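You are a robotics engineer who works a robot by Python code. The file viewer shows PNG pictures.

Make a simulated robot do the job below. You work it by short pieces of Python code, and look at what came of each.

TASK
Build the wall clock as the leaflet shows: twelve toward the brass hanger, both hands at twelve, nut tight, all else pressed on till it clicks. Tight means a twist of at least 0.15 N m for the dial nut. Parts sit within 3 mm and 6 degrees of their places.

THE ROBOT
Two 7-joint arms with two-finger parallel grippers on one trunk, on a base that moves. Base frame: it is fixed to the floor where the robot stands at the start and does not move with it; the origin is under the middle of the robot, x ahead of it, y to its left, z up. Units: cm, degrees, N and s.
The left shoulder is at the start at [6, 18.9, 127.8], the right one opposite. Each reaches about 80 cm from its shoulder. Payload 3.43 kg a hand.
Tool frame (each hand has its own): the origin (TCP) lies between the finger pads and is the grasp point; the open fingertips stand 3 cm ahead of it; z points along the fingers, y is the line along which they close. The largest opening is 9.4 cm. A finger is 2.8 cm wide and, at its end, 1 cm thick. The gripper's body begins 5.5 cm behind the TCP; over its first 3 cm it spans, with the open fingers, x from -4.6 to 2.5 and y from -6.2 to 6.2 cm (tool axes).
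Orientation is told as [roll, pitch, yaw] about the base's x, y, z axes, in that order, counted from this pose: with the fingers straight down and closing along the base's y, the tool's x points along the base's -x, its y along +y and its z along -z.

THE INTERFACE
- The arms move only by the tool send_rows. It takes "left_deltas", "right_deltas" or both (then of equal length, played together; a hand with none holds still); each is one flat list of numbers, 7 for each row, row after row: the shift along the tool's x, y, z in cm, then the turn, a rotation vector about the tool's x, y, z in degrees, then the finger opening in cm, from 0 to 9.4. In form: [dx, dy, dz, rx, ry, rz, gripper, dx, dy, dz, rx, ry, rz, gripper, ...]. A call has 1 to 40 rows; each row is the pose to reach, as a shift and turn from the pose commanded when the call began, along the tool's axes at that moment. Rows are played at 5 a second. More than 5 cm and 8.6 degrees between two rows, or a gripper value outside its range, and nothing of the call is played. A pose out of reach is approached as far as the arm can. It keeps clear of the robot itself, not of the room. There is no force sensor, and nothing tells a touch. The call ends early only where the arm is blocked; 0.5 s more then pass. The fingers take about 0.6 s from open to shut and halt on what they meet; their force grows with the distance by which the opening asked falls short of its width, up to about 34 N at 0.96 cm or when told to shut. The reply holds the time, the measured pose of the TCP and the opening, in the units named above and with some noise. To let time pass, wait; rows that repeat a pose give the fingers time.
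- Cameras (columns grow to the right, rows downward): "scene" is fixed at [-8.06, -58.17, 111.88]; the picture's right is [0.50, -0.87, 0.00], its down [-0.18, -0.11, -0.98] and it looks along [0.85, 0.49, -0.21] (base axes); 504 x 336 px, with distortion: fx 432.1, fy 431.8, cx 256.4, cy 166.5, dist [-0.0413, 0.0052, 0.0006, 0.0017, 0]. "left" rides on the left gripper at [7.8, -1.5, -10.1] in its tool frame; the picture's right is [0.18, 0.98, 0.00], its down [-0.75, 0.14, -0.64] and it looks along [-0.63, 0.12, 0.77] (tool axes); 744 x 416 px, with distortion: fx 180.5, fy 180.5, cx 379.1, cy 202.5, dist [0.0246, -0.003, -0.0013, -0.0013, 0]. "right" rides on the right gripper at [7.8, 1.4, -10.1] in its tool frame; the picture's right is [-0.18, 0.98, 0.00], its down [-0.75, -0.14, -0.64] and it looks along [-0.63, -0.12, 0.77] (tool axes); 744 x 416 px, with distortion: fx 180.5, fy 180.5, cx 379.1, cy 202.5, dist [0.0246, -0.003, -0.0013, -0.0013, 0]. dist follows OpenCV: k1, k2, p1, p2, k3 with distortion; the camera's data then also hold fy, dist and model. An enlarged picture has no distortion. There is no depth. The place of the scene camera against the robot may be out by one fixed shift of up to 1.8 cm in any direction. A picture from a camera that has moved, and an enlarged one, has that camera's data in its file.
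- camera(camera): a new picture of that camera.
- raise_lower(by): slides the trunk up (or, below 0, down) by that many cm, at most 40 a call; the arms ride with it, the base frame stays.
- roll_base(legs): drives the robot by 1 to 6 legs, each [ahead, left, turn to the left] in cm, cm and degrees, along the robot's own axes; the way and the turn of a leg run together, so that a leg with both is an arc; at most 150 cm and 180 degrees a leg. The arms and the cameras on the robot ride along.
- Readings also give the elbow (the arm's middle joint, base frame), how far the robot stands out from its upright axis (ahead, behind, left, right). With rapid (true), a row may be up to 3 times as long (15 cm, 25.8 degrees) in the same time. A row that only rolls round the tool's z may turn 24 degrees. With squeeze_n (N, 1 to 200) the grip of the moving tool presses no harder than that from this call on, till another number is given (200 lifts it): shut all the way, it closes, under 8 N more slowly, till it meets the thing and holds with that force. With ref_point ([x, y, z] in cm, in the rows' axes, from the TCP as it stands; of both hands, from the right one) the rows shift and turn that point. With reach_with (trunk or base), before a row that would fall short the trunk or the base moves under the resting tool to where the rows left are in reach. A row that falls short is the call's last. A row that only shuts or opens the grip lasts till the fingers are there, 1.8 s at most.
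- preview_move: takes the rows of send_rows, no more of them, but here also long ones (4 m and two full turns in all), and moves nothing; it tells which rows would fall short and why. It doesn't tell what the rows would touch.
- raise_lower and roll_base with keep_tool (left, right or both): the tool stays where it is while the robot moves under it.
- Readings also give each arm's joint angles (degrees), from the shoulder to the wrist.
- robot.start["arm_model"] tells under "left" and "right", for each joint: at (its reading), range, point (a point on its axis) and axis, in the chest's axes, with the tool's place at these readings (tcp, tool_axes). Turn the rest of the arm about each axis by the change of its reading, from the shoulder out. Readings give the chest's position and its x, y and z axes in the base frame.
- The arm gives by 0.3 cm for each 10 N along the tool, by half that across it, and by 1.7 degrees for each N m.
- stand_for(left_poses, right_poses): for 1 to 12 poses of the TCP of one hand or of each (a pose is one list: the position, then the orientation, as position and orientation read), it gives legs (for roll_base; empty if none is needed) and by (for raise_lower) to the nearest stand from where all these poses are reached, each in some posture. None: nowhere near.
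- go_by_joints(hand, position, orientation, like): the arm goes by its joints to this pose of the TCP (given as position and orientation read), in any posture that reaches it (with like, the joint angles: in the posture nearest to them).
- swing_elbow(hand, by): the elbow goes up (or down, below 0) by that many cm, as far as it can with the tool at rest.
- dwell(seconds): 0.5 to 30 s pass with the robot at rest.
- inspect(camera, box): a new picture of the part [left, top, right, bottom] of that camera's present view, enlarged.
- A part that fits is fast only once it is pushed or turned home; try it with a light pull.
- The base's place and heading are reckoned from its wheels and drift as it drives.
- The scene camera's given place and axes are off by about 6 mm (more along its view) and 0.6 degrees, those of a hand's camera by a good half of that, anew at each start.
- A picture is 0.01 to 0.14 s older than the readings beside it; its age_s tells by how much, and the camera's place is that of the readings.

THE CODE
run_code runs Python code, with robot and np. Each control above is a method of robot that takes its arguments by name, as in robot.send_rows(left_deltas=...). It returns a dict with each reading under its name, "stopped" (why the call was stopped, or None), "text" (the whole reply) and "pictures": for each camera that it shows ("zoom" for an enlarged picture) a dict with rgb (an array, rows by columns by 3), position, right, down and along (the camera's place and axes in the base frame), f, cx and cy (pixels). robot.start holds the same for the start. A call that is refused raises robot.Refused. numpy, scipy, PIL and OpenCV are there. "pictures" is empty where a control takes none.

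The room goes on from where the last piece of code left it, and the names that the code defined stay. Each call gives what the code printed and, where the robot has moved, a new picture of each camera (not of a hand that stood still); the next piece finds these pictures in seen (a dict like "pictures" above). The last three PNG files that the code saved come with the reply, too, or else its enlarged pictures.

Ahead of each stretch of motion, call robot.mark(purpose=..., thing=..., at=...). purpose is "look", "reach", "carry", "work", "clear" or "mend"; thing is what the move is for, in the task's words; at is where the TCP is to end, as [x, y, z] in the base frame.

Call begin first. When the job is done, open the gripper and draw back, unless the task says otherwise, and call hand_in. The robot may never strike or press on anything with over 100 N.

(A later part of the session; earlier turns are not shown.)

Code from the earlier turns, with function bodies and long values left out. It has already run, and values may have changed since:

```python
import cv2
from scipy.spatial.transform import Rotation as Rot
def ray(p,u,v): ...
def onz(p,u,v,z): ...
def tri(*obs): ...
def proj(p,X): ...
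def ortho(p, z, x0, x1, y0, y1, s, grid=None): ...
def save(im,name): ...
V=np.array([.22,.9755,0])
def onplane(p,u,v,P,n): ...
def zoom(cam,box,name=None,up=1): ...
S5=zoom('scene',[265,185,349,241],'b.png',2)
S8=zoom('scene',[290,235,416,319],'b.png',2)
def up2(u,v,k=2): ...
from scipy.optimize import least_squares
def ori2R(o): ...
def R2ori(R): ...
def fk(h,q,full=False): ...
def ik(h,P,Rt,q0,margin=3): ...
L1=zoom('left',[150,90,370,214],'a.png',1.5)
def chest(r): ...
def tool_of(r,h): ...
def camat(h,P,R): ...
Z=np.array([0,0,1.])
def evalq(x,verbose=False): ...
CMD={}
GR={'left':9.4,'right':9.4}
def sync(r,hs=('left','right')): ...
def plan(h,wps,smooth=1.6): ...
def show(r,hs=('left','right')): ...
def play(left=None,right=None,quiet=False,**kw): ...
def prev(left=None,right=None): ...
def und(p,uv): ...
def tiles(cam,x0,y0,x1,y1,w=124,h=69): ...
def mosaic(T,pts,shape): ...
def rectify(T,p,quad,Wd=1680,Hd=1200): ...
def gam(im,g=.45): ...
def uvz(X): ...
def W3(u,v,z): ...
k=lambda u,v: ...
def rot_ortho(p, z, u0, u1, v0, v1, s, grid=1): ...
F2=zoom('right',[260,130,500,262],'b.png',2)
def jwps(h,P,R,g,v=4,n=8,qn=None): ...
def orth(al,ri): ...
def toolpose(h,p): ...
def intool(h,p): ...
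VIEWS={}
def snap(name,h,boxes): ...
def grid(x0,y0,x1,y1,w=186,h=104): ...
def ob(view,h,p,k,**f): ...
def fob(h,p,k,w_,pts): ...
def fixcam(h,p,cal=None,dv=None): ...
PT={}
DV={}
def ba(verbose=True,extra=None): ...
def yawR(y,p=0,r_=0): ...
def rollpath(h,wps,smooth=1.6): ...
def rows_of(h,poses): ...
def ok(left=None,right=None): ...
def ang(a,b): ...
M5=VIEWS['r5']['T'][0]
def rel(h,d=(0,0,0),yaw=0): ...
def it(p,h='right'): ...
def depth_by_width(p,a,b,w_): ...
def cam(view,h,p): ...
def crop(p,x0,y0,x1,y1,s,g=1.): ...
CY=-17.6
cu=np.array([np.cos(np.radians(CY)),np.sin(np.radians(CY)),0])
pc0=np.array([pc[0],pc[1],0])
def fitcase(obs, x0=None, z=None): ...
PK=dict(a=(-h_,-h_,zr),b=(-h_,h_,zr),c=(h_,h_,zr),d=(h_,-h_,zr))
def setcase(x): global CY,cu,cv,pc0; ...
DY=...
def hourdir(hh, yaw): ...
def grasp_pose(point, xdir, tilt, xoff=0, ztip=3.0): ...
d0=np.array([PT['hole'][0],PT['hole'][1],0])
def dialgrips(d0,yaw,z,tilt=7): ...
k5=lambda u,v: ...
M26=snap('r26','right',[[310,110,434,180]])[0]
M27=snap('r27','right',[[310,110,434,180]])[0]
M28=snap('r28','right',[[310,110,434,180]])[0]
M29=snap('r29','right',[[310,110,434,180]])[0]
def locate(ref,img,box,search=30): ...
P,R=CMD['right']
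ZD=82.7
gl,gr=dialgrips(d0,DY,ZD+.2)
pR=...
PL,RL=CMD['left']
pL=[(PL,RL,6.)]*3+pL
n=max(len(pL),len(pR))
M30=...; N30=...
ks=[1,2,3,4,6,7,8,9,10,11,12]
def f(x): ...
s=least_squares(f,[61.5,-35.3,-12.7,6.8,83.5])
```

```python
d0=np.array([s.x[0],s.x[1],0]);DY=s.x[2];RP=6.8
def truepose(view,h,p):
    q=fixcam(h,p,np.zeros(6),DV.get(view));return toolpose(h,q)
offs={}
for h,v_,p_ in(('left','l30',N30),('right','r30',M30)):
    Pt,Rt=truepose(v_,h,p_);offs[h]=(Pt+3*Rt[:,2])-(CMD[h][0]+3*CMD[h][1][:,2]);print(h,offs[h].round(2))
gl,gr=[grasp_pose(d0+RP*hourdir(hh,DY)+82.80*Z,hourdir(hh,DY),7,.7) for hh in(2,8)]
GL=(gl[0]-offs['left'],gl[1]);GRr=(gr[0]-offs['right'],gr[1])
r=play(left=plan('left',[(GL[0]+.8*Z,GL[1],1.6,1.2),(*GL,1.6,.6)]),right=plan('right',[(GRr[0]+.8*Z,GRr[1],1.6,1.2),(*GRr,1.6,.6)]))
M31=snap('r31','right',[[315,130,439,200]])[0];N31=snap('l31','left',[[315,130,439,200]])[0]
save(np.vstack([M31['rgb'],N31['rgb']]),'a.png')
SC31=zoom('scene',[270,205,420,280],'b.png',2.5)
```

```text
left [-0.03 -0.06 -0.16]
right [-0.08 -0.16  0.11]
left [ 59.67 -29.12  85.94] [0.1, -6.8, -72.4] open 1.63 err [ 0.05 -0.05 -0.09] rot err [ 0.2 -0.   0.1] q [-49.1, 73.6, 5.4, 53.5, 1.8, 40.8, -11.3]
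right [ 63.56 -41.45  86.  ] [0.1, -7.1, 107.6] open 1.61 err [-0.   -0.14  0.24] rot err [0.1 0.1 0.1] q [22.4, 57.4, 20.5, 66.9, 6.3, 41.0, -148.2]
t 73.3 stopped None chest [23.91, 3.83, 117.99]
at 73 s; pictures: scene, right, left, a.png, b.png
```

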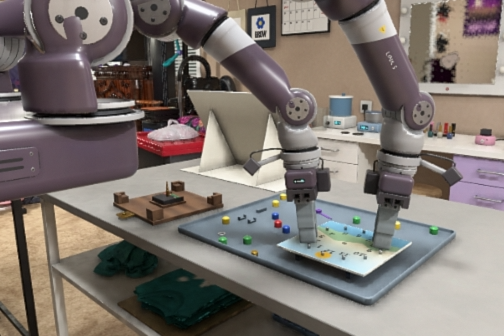

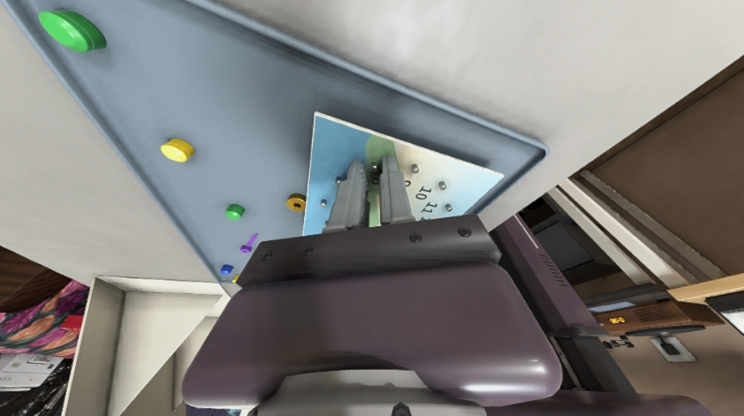

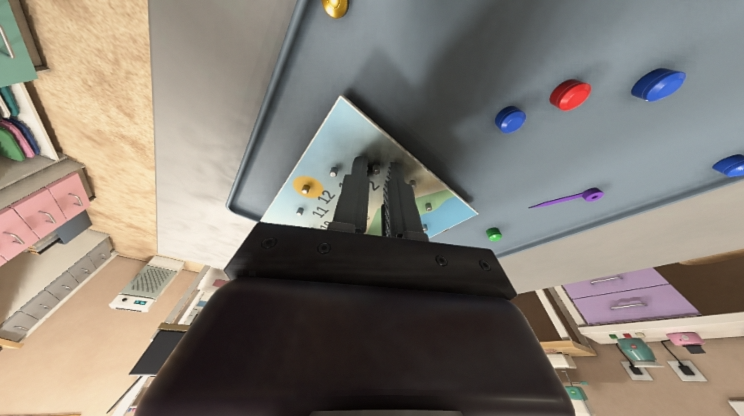

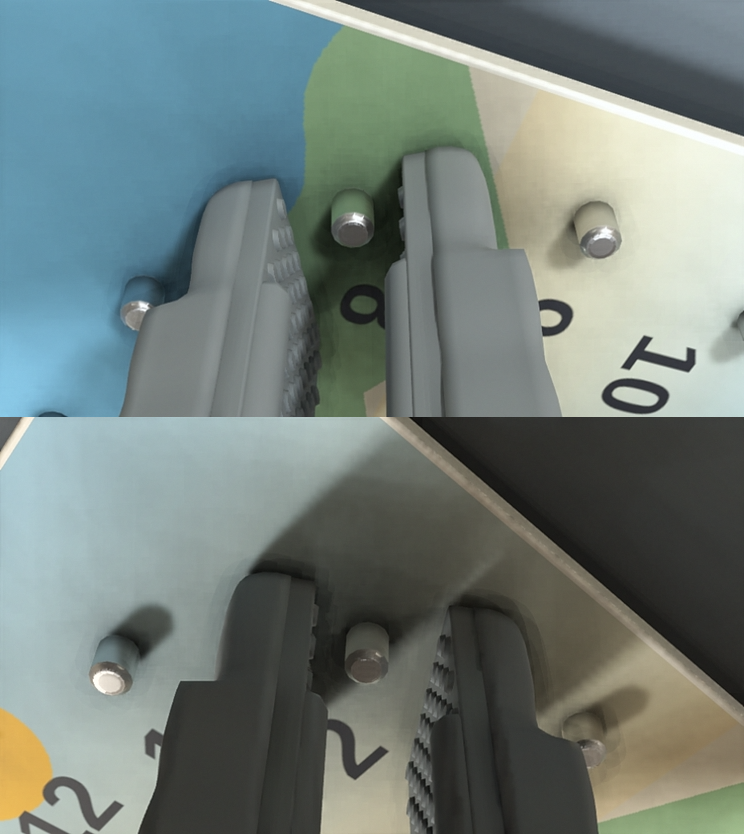

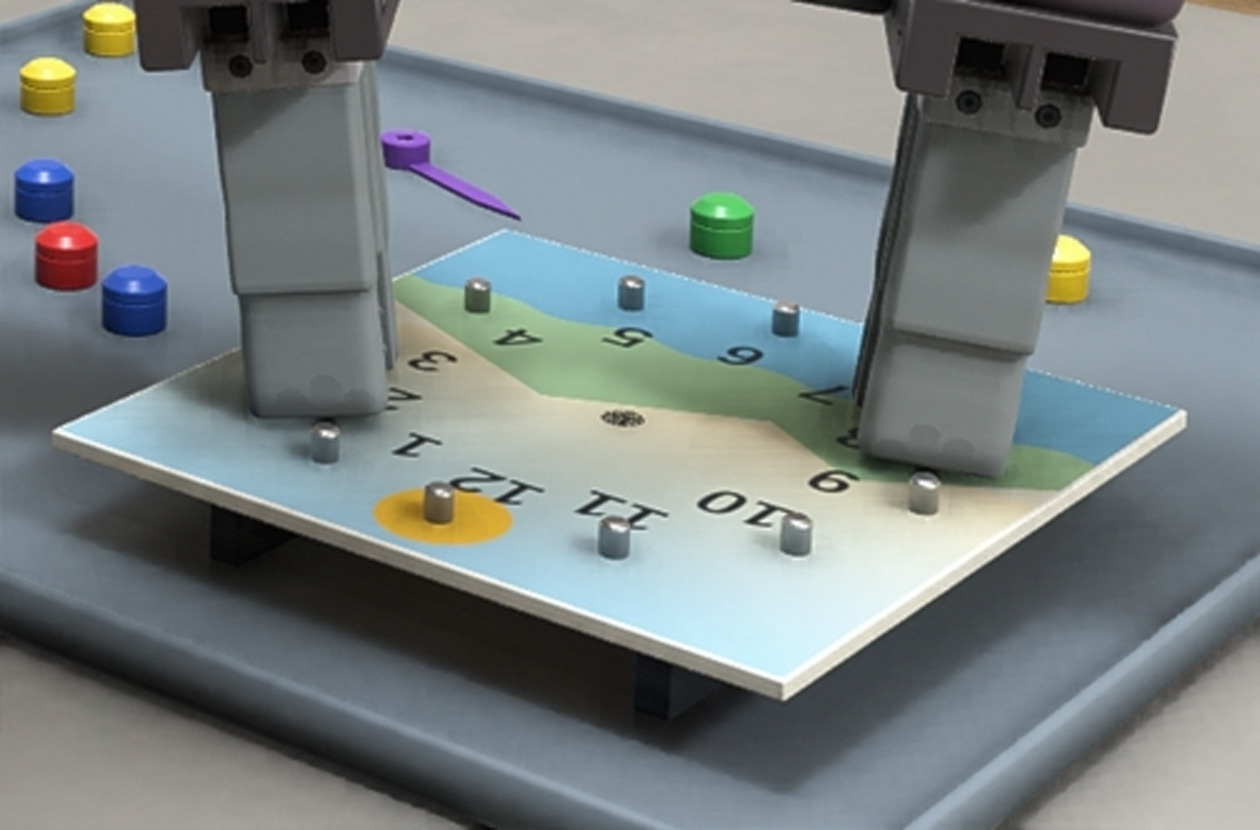

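```python
def locate_tool(h,p,obs,Rknown=None):
    # position of the tool from known world points, orientation as stated
    c=fixcam(h,p);pos0=c['position'].copy()
    def f(d):
        c['position']=pos0+d;return np.concatenate([proj(c,X)-uv for X,uv in obs])
    s=least_squares(f,np.zeros(3));P,R=toolpose(h,p);return P+s.x,R,s.fun
pegW=lambda i:d0+RP*hourdir(i,DY)+83.34*Z
for h,p,obs,pg in(('right',M31,[(pegW(8),(352,232)),(pegW(9),(603,243)),(pegW(7),(135,315))],8),('left',N31,[(pegW(2),(366,251)),(pegW(1),(110,265)),(pegW(3),(588,337))],2)):
    P_,R_,e=locate_tool(h,p,obs);print(h,P_.round(2),toolpose(h,p)[0].round(2),'peg top in tool',(R_.T@(pegW(pg)-P_)).round(2),'low corner z',(P_+R_@[1.4,0,3])[2].round(2),e.round(1))
```

```text
right [ 63.52 -41.35  85.75] [ 63.64 -41.55  85.85] peg top in tool [0.73 0.06 2.34] low corner z 82.6 [-0.8 -2.  -0.1 -0.6  1.   2.7]
left [ 59.6  -28.97  85.92] [ 59.5  -29.08  86.1 ] peg top in tool [ 0.48 -0.06  2.54] low corner z 82.77 [ 0.5 -0.1 -0.1 -1.  -0.5  1.2]
at 73 s; pictures: none, as the robot has not moved
```

```python
GL=CMD['left'];GRr=(CMD['right'][0]+.06*Z,CMD['right'][1])
r=play(left=[(*GL,0)],right=[(*GRr,0)],squeeze_n=22)
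def carry2(keys,smooth=1.6):
    # keys: (centre shift xyz, yaw change, v); both hands move as one rigid body about the dial's centre
    CMD['dial']=DIAL[0];GR['dial']=0
    ps=plan('dial',[(DIAL0+np.array(d),Rot.from_euler('z',y,degrees=True).as_matrix(),0,v) for d,y,v in keys],smooth)
    DIAL[0]=ps[-1][:2]
    return [[(p+Rr@(G_[0]-DIAL0),Rr@G_[1],0) for p,Rr,_ in ps] for G_ in(GL,GRr)]
DIAL0=d0.copy();DIAL=[(DIAL0.copy(),np.eye(3))]
robot.mark(purpose='carry',thing='the dial',at=list((GRr[0]+pc0-d0+.4*Z).round(1)))
pL,pR=carry2([((0,0,2.),0,.8)])
r=play(left=pL,right=pR)
M32=snap('r32','right',[[315,130,439,200]])[0];N32=snap('l32','left',[[315,130,439,200]])[0]
save(np.vstack([M32['rgb'],N32['rgb']]),'a.png')
SC32=zoom('scene',[270,205,420,280],'b.png',2.5)
```

```text
left [ 59.67 -29.13  85.95] [0.2, -6.9, -72.5] open 0.51 err [ 0.05 -0.06 -0.08] rot err [ 0.2 -0.2 -0. ] q [-49.1, 73.2, 5.7, 54.0, 1.7, 40.3, -11.3]
right [ 63.55 -41.41  86.  ] [0.0, -6.9, 107.6] open 0.5 err [-0.01 -0.1   0.18] rot err [-0.1 -0.   0.1] q [22.3, 56.9, 20.8, 67.4, 6.3, 40.4, -148.1]
t 74.5 stopped None chest [23.82, 3.71, 117.97]
left [ 59.47 -29.    87.77] [0.1, -6.5, -72.5] open 0.51 err [-0.15  0.07 -0.26] rot err [ 0.5  0.1 -0. ] q [-49.2, 70.2, 5.9, 56.0, 1.6, 41.3, -11.2]
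right [ 63.61 -41.4   87.78] [0.0, -6.9, 107.5] open 0.5 err [ 0.05 -0.09 -0.04] rot err [-0.1 -0.  -0. ] q [22.2, 53.9, 20.8, 69.3, 6.2, 41.5, -147.9]
t 75.8 stopped None chest [23.87, 3.68, 117.97]
at 76 s; pictures: scene, right, left, a.png, b.png
```

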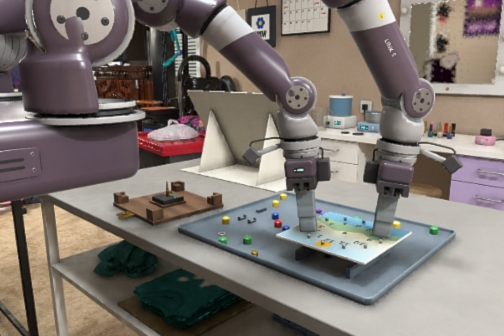

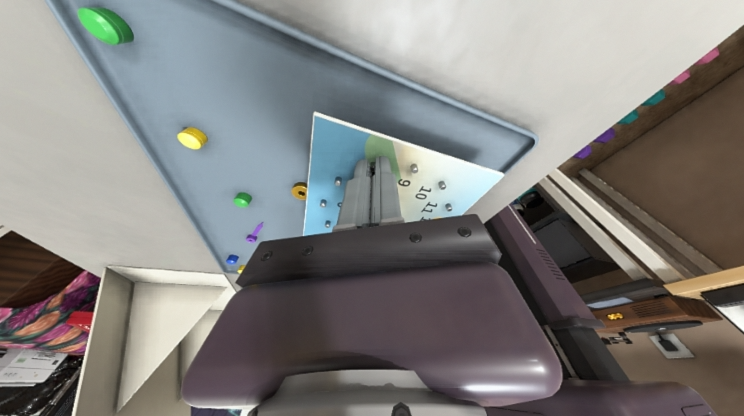

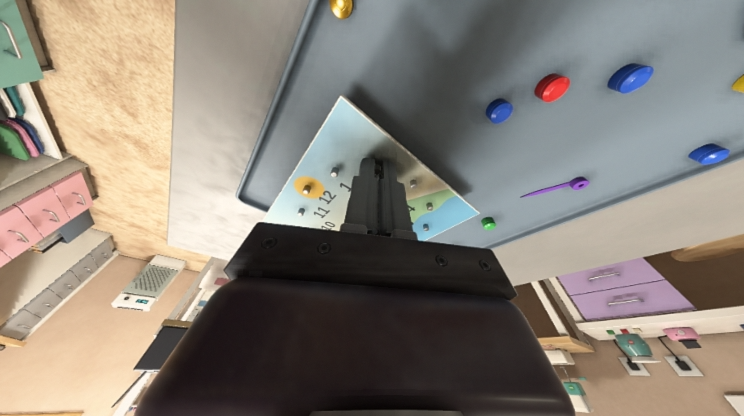

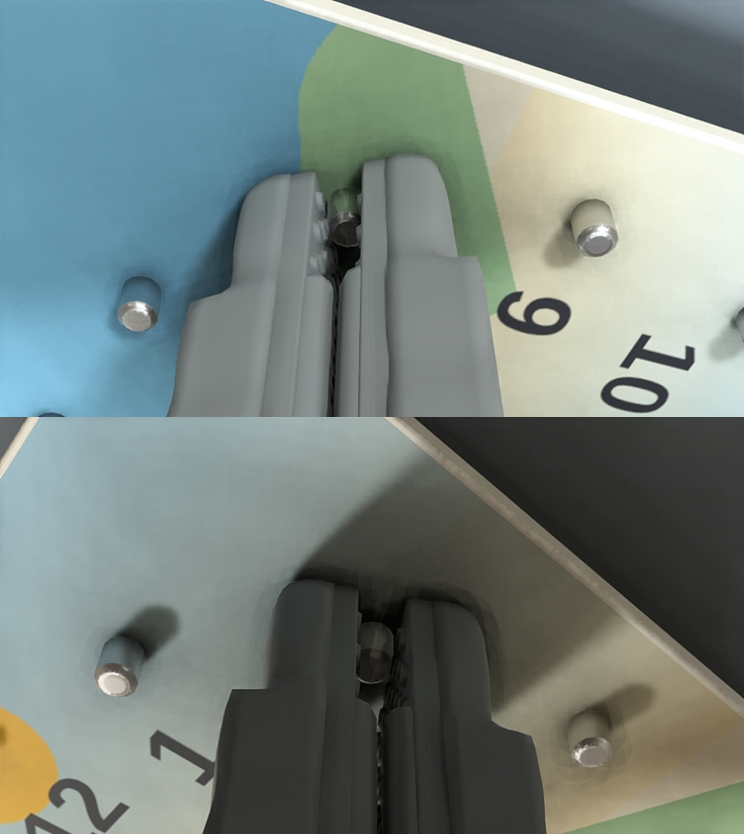

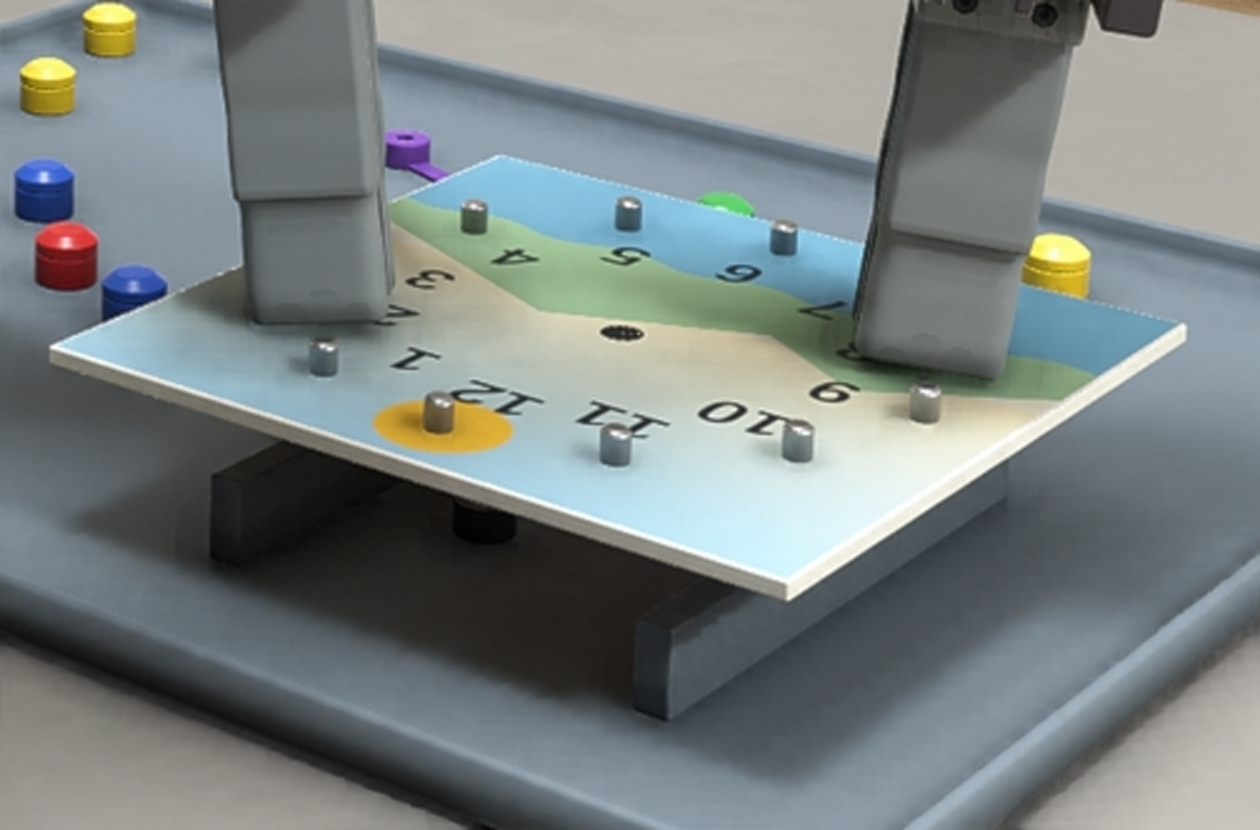

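```python
dd=pc0-d0;dy=CY-DY
saved=list(DIAL)
pL,pR=carry2([(dd*.12+5.2*Z,dy*.1,2.2),(dd*.85+5.8*Z,dy*.9,3.),(dd+5.0*Z,dy,2.)],2.)
if ok(left=pL,right=pR):
    r=play(left=pL,right=pR)
    M33=snap('r33','right',[[270,70,520,210]])[0];N33=snap('l33','left',[[240,70,500,216]])[0]
    save(cv2.resize(M33['rgb'],None,fx=2,fy=2,interpolation=cv2.INTER_CUBIC),'a.png');save(cv2.resize(N33['rgb'],None,fx=2,fy=2,interpolation=cv2.INTER_CUBIC),'b.png')
    SC33=zoom('scene',[108,160,228,240],'c.png',2.5)
else: DIAL[:]=saved
```

```text
left [67.21 17.99 91.  ] [-0.2, -6.7, -76.2] open 0.5 err [ 0.05  0.1  -0.03] rot err [0.2 0.3 0.2] q [12.0, 23.1, 41.7, 99.7, 25.6, 15.1, -99.8]
right [70.34  5.59 90.91] [0.3, -7.0, 103.7] open 0.5 err [0.1  0.18 0.09] rot err [-0.1  0.3  0.2] q [-35.8, 52.7, 20.4, 65.4, 10.5, 40.9, -89.1]
t 80.6 stopped None chest [24.06, 3.97, 118.29]
at 81 s; pictures: scene, right, left, a.png, b.png, c.png
```

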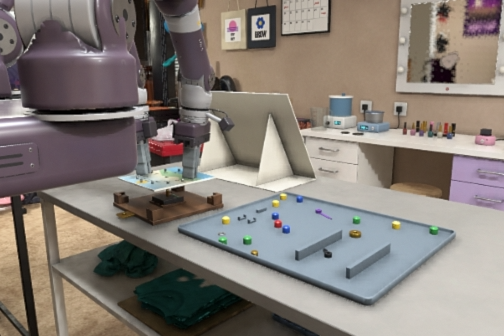

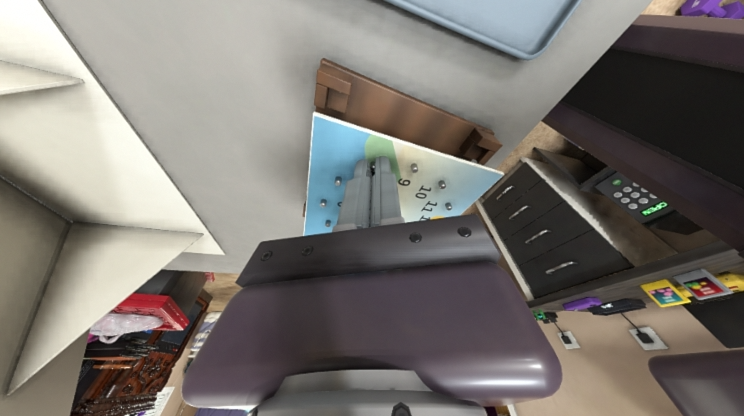

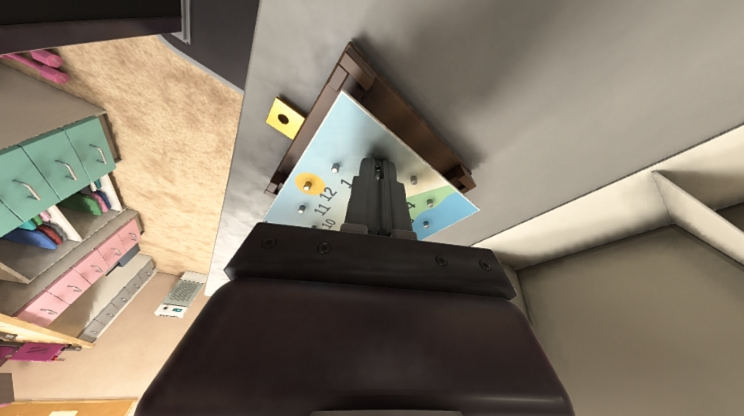

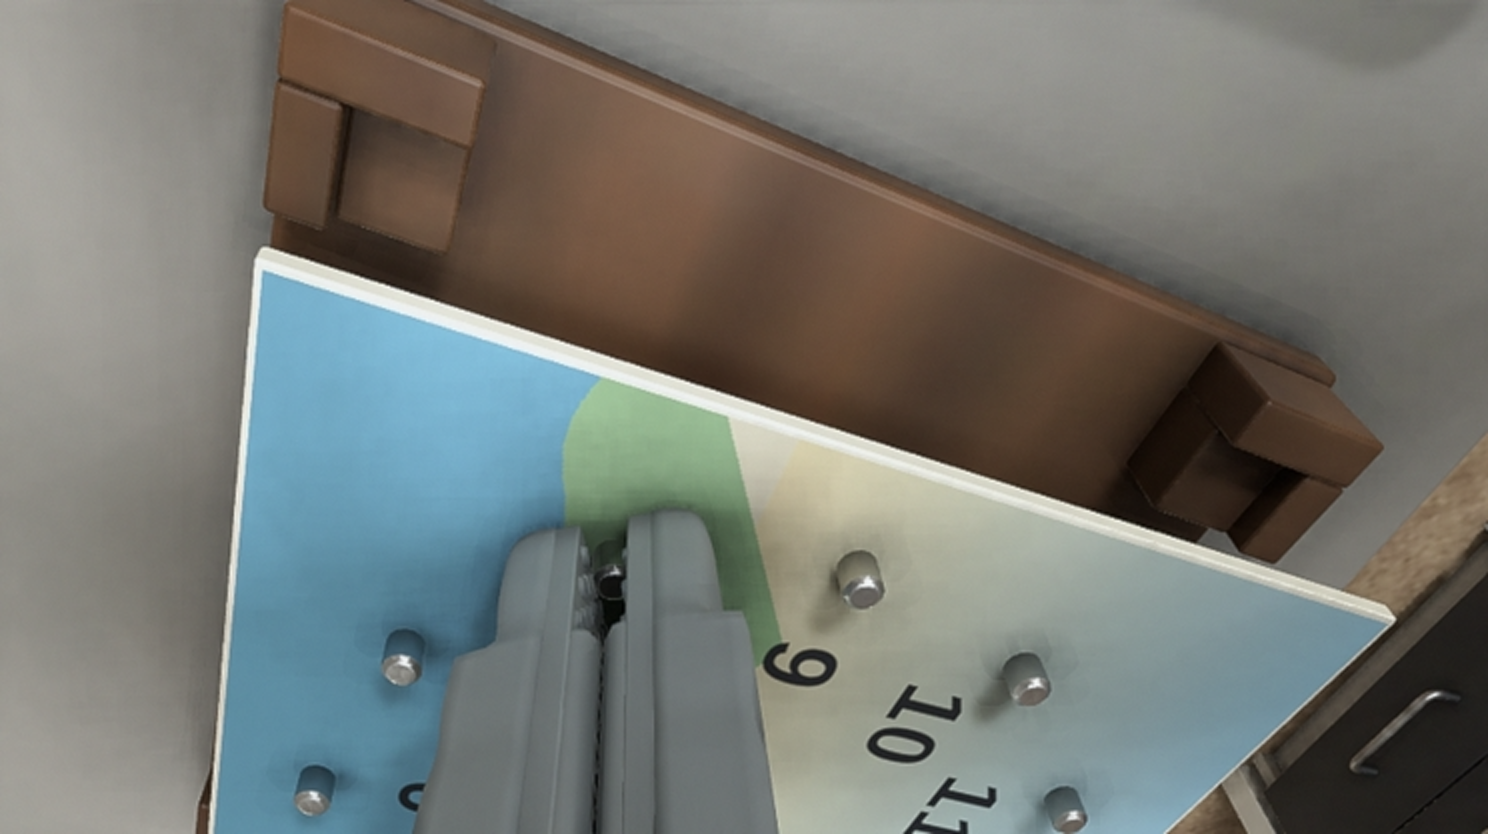

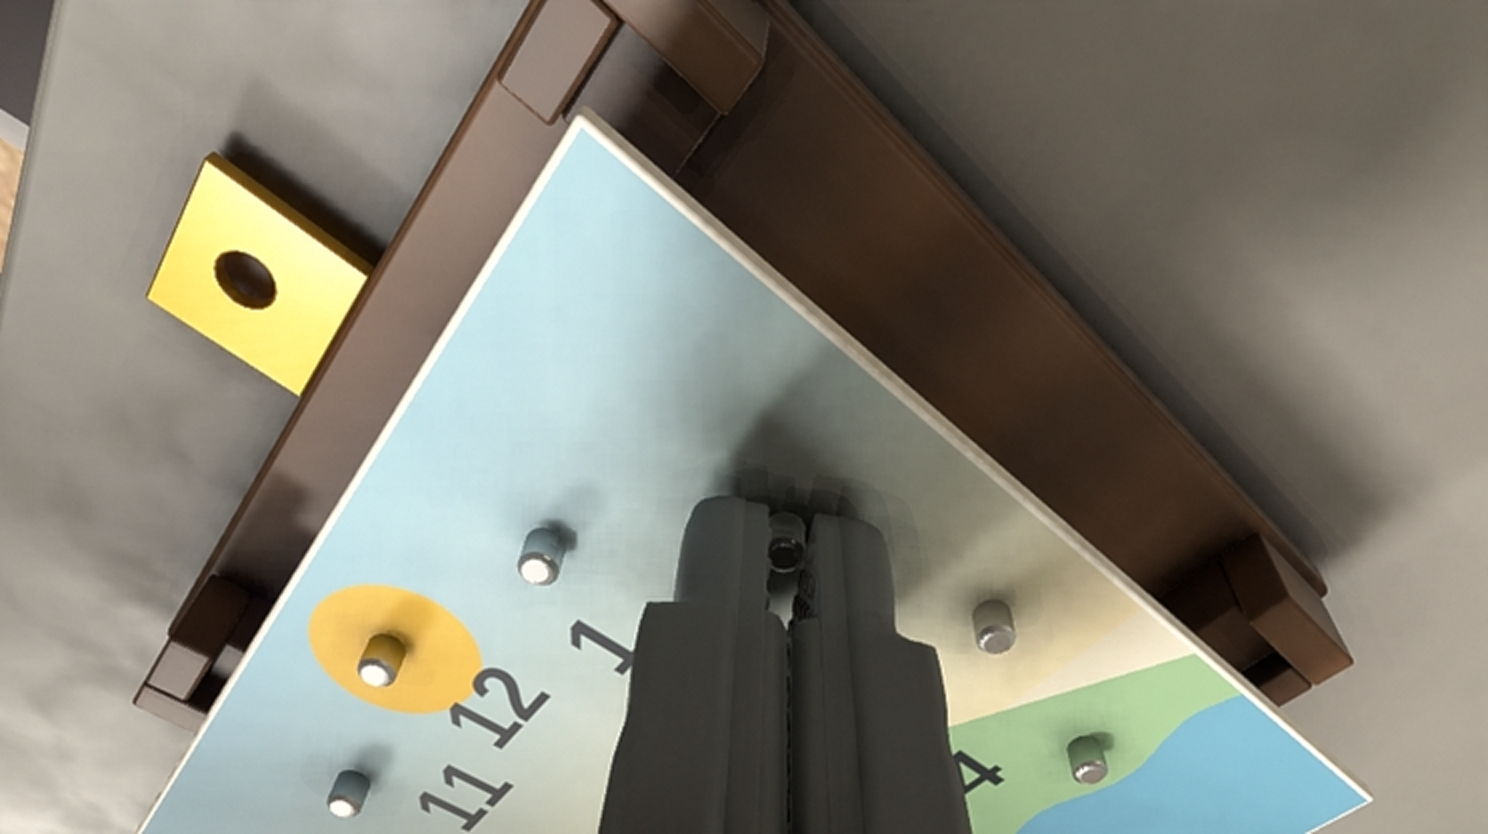

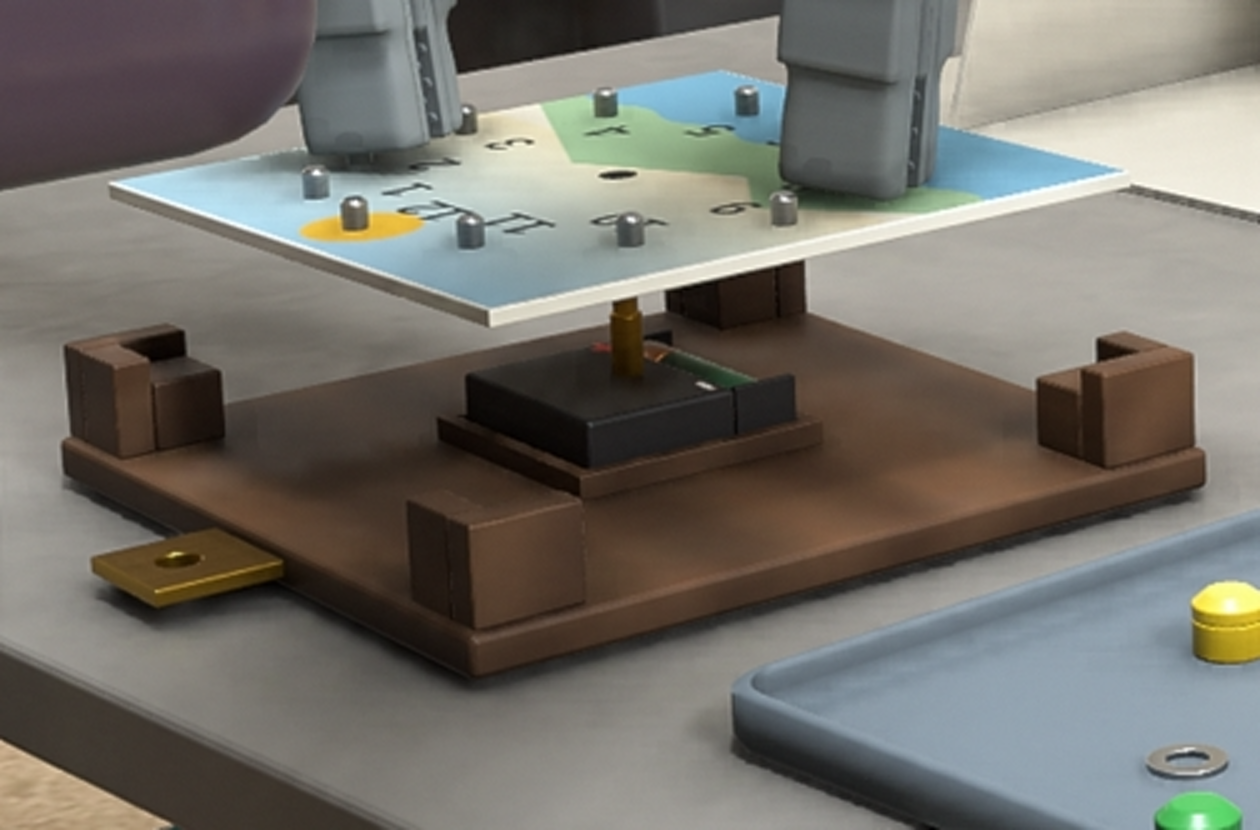

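```python
def fitboth(views,x0):
    # views: list of (cam, prior sigma, [(kind, local, (u,v))])
    def W_(c,l):
        return np.array([c[0],c[1],c[2]])+Rot.from_euler('xyz',[c[4],c[5],c[3]],degrees=True).apply(l)
    def f(x):
        ca=[x[0],x[1],x[2],x[3],0,0];di=x[4:10];res=[]
        for i,(c,sg,obs) in enumerate(views):
            d=x[10+3*i:13+3*i];c2=dict(c,position=c['position']+d)
            for kind,l,uv in obs: res+=list(proj(c2,W_(ca if kind=='c' else di,l))-uv)
            res+=list(d/sg)
        return np.r_[res,x[2]/.08]
    s=least_squares(f,np.r_[x0,np.zeros(3*len(views))],loss='soft_l1',f_scale=1.5)
    print('case',s.x[:4].round(2),'dial',s.x[4:10].round(2),'cams',s.x[10:].round(2));print(s.fun.round(0).astype(int));return s.x
pl_=lambda i:RP*hourdir(i,0)+.66*Z
hi,ho,zt,hd=8.6,9.48,83.43,8.47
k25=lambda u,v:up2(u,v,2.5)
vs=[(fixcam('right',M33),.1,[('c',(hi,-hi,zt),up2(346,107)),('c',(-hi,-hi,zt),up2(1280,468)),('c',(-ho,-ho,zt),up2(1383,450)),('d',(hd,-hd,0),up2(259,266)),('d',(-hd,-hd,0),up2(1394,620))]+[('d',pl_(i),up2(*uv)) for i,uv in{6:(313,801),7:(402,673),9:(864,595),10:(1032,692),11:(1070,821)}.items()]),
(fixcam('left',N33),.1,[('c',(-hi,hi,zt),up2(617,20)),('c',(ho,ho,zt),up2(1354,662)),('c',(-ho,-ho,zt),up2(133,703)),('d',(-hd,hd,0),up2(581,117)),('d',(hd,hd,0),up2(1371,799))]+[('d',pl_(i),up2(*uv)) for i,uv in{11:(343,805),12:(375,674),1:(536,572),3:(996,640),4:(1090,773)}.items()]),
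(fixcam('scene',SC33),.3,[('d',(-hd,-hd,0),k25(491,310)),('d',(-hd,hd,0),k25(109,183)),('d',(hd,-hd,0),k25(1129,171)),('d',(0,0,0),k25(618,174)),('c',PK['a'],k25(582,478)),('c',PK['b'],k25(438,421)),('c',PK['d'],k25(822,421)),('c',(-ho,-ho,zt),k25(468,527)),('c',(-ho,ho,zt),k25(65,346)),('c',(ho,-ho,zt),k25(1193,352))])]
xx=fitboth(vs,[68.6,11.55,0,-16.4,68.6,11.55,87.7,-16.4,0,0])
```

```text
case [ 6.850e+01  1.161e+01 -4.000e-02 -1.692e+01] dial [ 68.73  11.8   87.47 -15.84  -0.92  -0.42] cams [ 0.01 -0.13  0.02  0.01  0.15  0.04 -0.19 -0.08  0.03]
[-1 -1 13  2 -1 -2  0 -1 -1  0  1  2  1  0  0  0 -1  1  0  0  0 -1  0  1
 -2  0  0  0  0 -1  0  0  0  0  1  1  0  1 -1 -1  0  0  0  0  2  0 -1 -1
  0  0  0  0  0  1  0  0  0 -1  0  1  1 -1 -1 -1  1  1 -1  0  0  0]
at 81 s; pictures: none, as the robot has not moved
```

```python
GL=(GL[0]+.15*Z,GL[1])
dd=DIAL[0][0]-DIAL0+np.array([-.23,-.19,0]);dy=dy-1.08
pL,pR=carry2([(dd-.4*Z,dy,.4),(dd-2.4*Z,dy,.6)])
r=play(left=pL,right=pR)
SC34=zoom('scene',[108,160,228,240],'c.png',2.5)
M34=snap('r34','right',[[270,70,520,210]])[0];N34=snap('l34','left',[[240,50,500,196]])[0]
save(cv2.resize(M34['rgb'],None,fx=2,fy=2,interpolation=cv2.INTER_CUBIC),'a.png');save(cv2.resize(N34['rgb'],None,fx=2,fy=2,interpolation=cv2.INTER_CUBIC),'b.png')
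```

```text
left [67.21 17.74 88.79] [-0.1, -6.6, -77.5] open 0.5 err [0.16 0.01 0.01] rot err [0.4 0.2 0. ] q [11.4, 25.6, 44.8, 96.2, 28.4, 13.5, -103.3]
right [69.79  5.19 88.43] [0.3, -7.1, 102.7] open 0.5 err [-0.11 -0.    0.01] rot err [0.  0.3 0.2] q [-35.5, 54.5, 21.9, 65.4, 11.6, 37.7, -89.7]
t 83.2 stopped None chest [24.06, 3.97, 118.29]
at 83 s; pictures: scene, right, left, c.png, a.png, b.png
```

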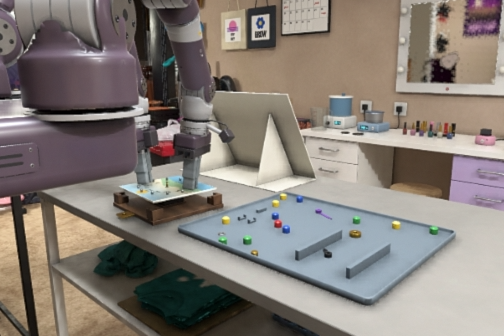

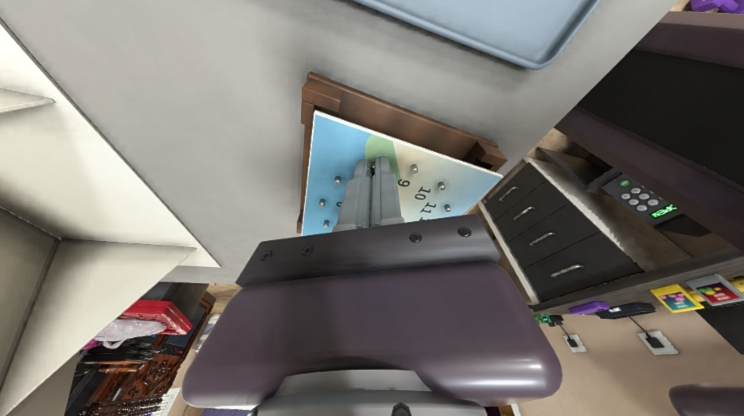

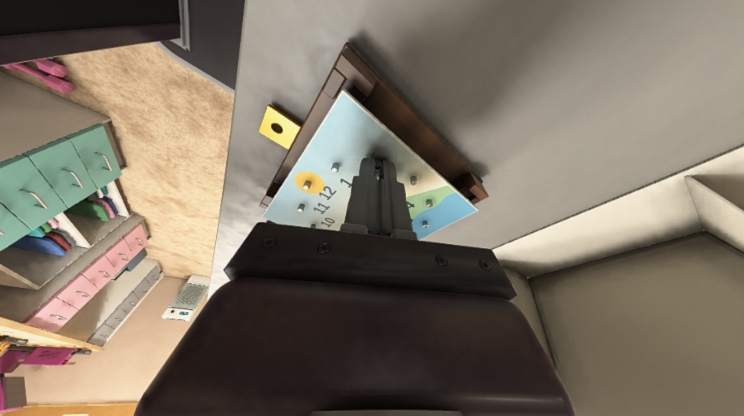

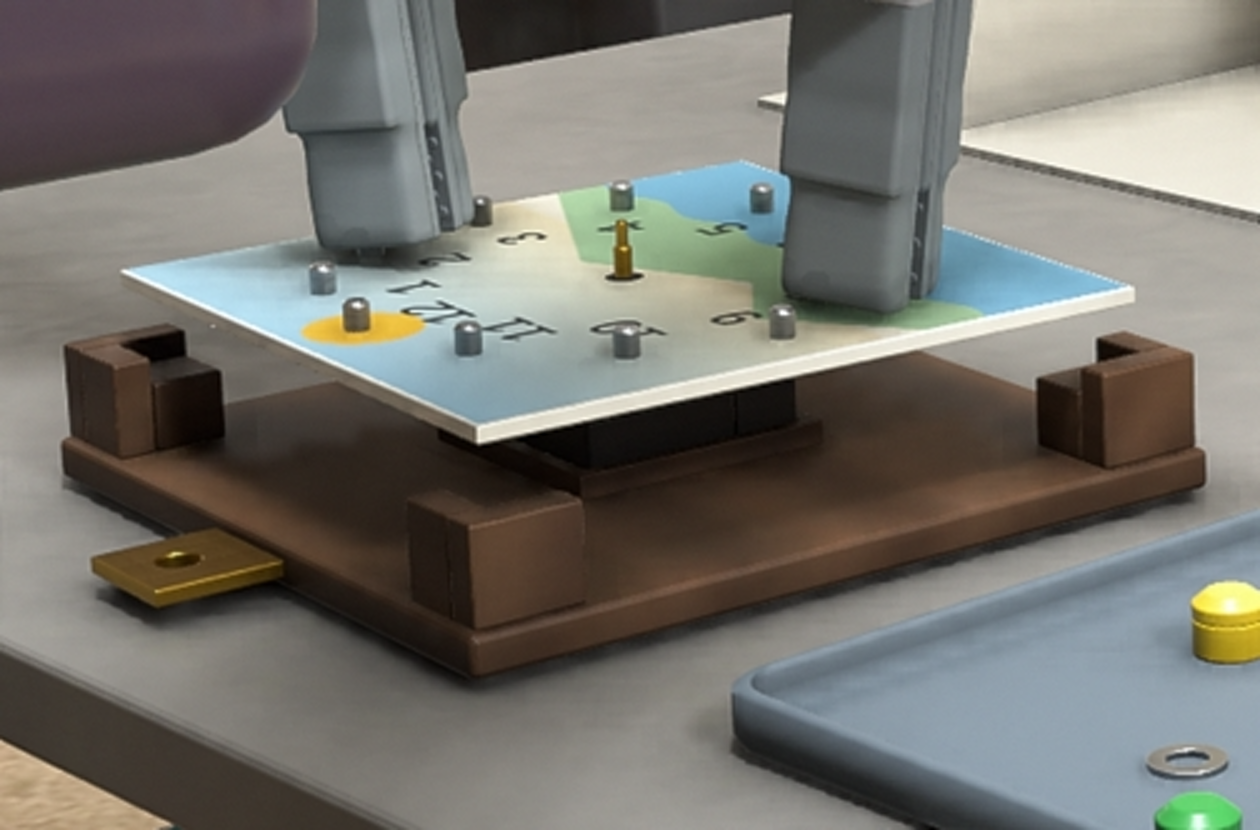

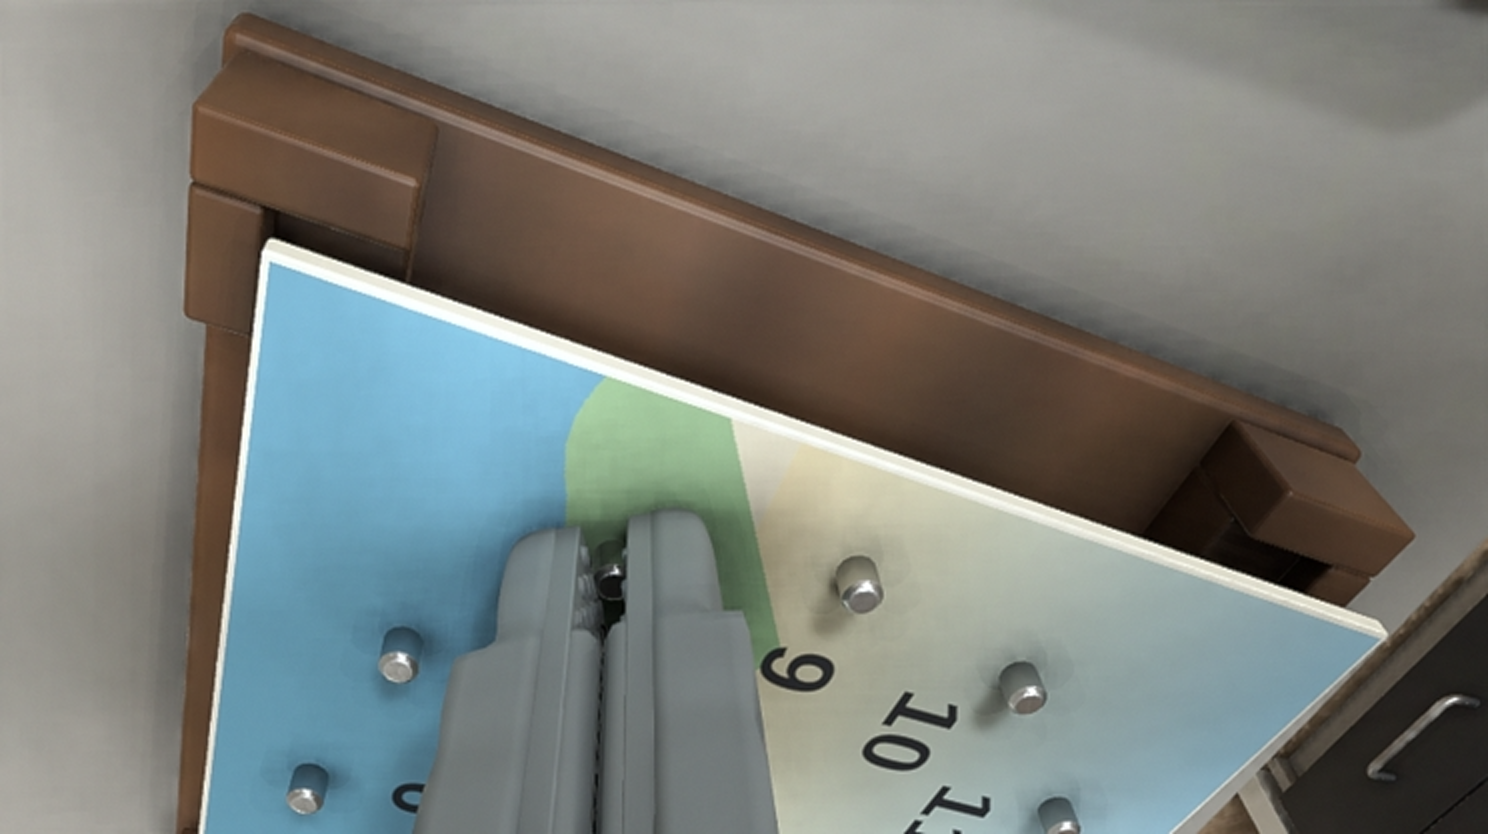

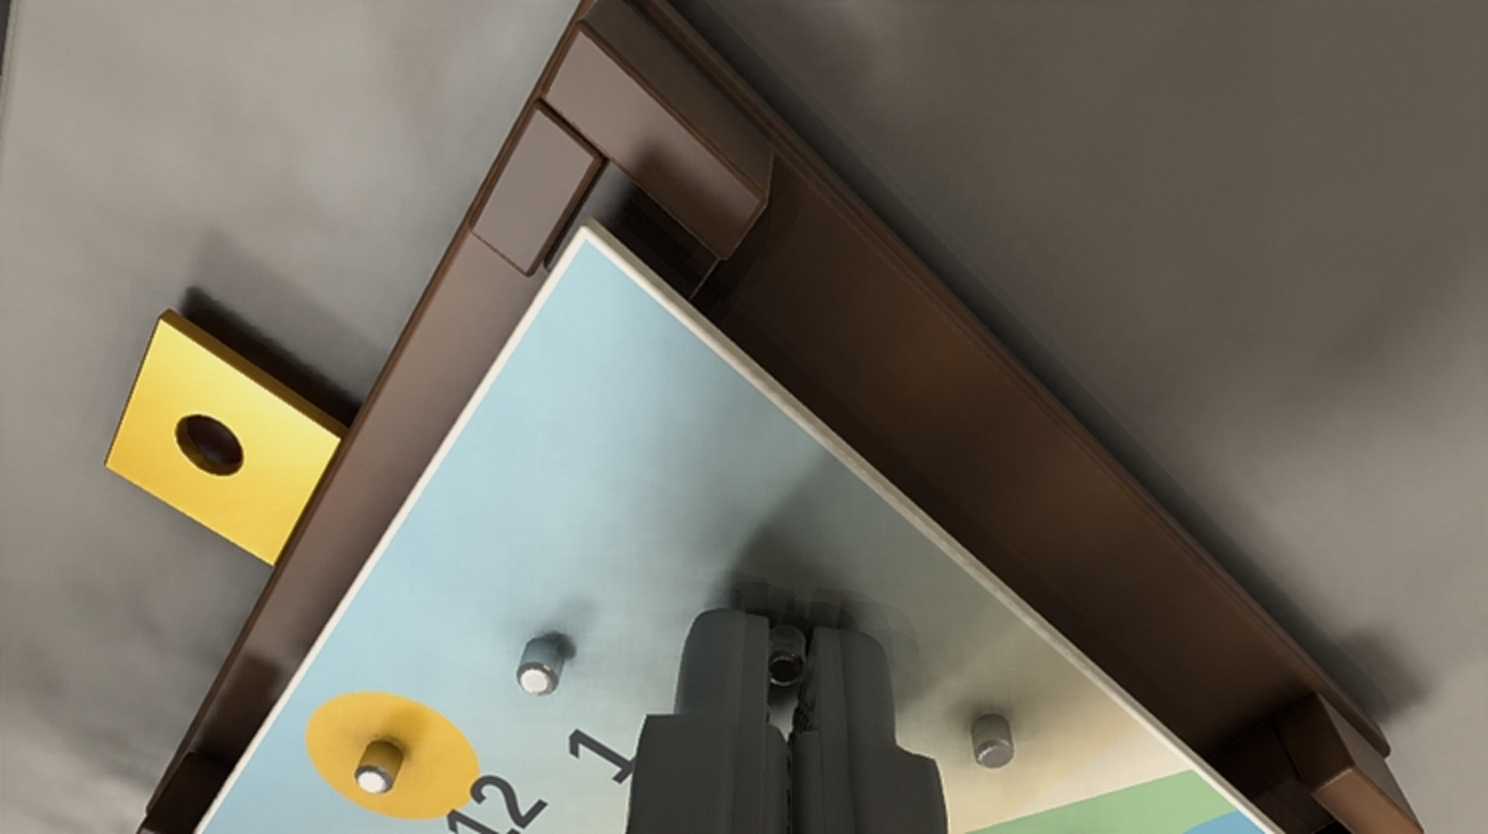

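```python
vs=[(fixcam('right',M34),.1,[('c',(hi,-hi,zt),up2(266,208)),('c',(ho,-ho,zt),up2(193,108)),('c',(-ho,-ho,zt),up2(1414,537)),('d',(hd,-hd,0),up2(266,258)),('d',(-hd,-hd,0),up2(1387,638))]+[('d',pl_(i),up2(*uv)) for i,uv in{6:(305,800),7:(398,671),9:(863,599),10:(1028,702)}.items()]),
(fixcam('left',N34),.1,[('c',(-hi,hi,zt),up2(608,160)),('c',(-ho,ho,zt),up2(581,22)),('d',(-hd,hd,0),up2(586,226))]+[('d',pl_(i),up2(*uv)) for i,uv in{12:(372,782),1:(536,683),3:(993,754)}.items()]),
(fixcam('scene',SC34),.3,[('d',(-hd,-hd,0),k25(476,428)),('d',(-hd,hd,0),k25(122,270)),('d',(hd,-hd,0),k25(1135,286)),('d',(0,0,0),k25(624,275)),('c',PK['a'],k25(582,478)),('c',PK['d'],k25(822,421)),('c',(-ho,-ho,zt),k25(468,527)),('c',(-ho,ho,zt),k25(65,346)),('c',(ho,-ho,zt),k25(1193,352))])]
xx=fitboth(vs,[68.6,11.55,0,-16.4,68.6,11.55,85.2,-16.4,0,0])
```

```text
case [ 6.861e+01  1.156e+01 -4.000e-02 -1.705e+01] dial [ 68.46  11.38  85.12 -17.86  -0.13   0.31] cams [ 0.05 -0.12  0.12 -0.05  0.14 -0.04 -0.06 -0.09 -0.  ]
[-1  0  0 -1  0  0  0 -1  0  0  1  1  1  0  0  1  0  1  1 -1  1 -1 -2  1
  0 -1  1  1  0  0 -1  0  1  0  1  0  0 -2  0  1  0  0  0  2  0  0  0  0
  0 -1 -1 -1  1  1  0  0  0  0]
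at 83 s; pictures: none, as the robot has not moved
```

```python
dd=DIAL[0][0]-DIAL0+np.array([.11,.13,0]);dy=dy+.55
pL,pR=carry2([(dd-.2*Z,dy,.3),(dd-1.15*Z,dy,.45)])
r=play(left=pL,right=pR)
SC35=zoom('scene',[108,160,228,240],'c.png',2.5)
M35=snap('r35','right',[[270,70,520,210]])[0];N35=snap('l35','left',[[240,70,500,216]])[0]
save(cv2.resize(M35['rgb'],None,fx=2,fy=2,interpolation=cv2.INTER_CUBIC),'a.png');save(cv2.resize(N35['rgb'],None,fx=2,fy=2,interpolation=cv2.INTER_CUBIC),'b.png')
```

```text
left [67.27 17.78 87.57] [-0.1, -7.0, -77.1] open 0.5 err [ 0.17 -0.07 -0.06] rot err [-0.   0.1 -0.1] q [11.9, 26.1, 47.9, 93.3, 32.0, 12.9, -106.9]
right [70.03  5.31 87.2 ] [0.0, -7.0, 103.0] open 0.5 err [-0.04 -0.03 -0.07] rot err [-0. -0. -0.] q [-35.6, 56.6, 21.8, 63.8, 11.6, 37.1, -89.9]
t 84.7 stopped None chest [24.07, 3.98, 118.29]
at 85 s; pictures: scene, right, left, c.png, a.png, b.png
```

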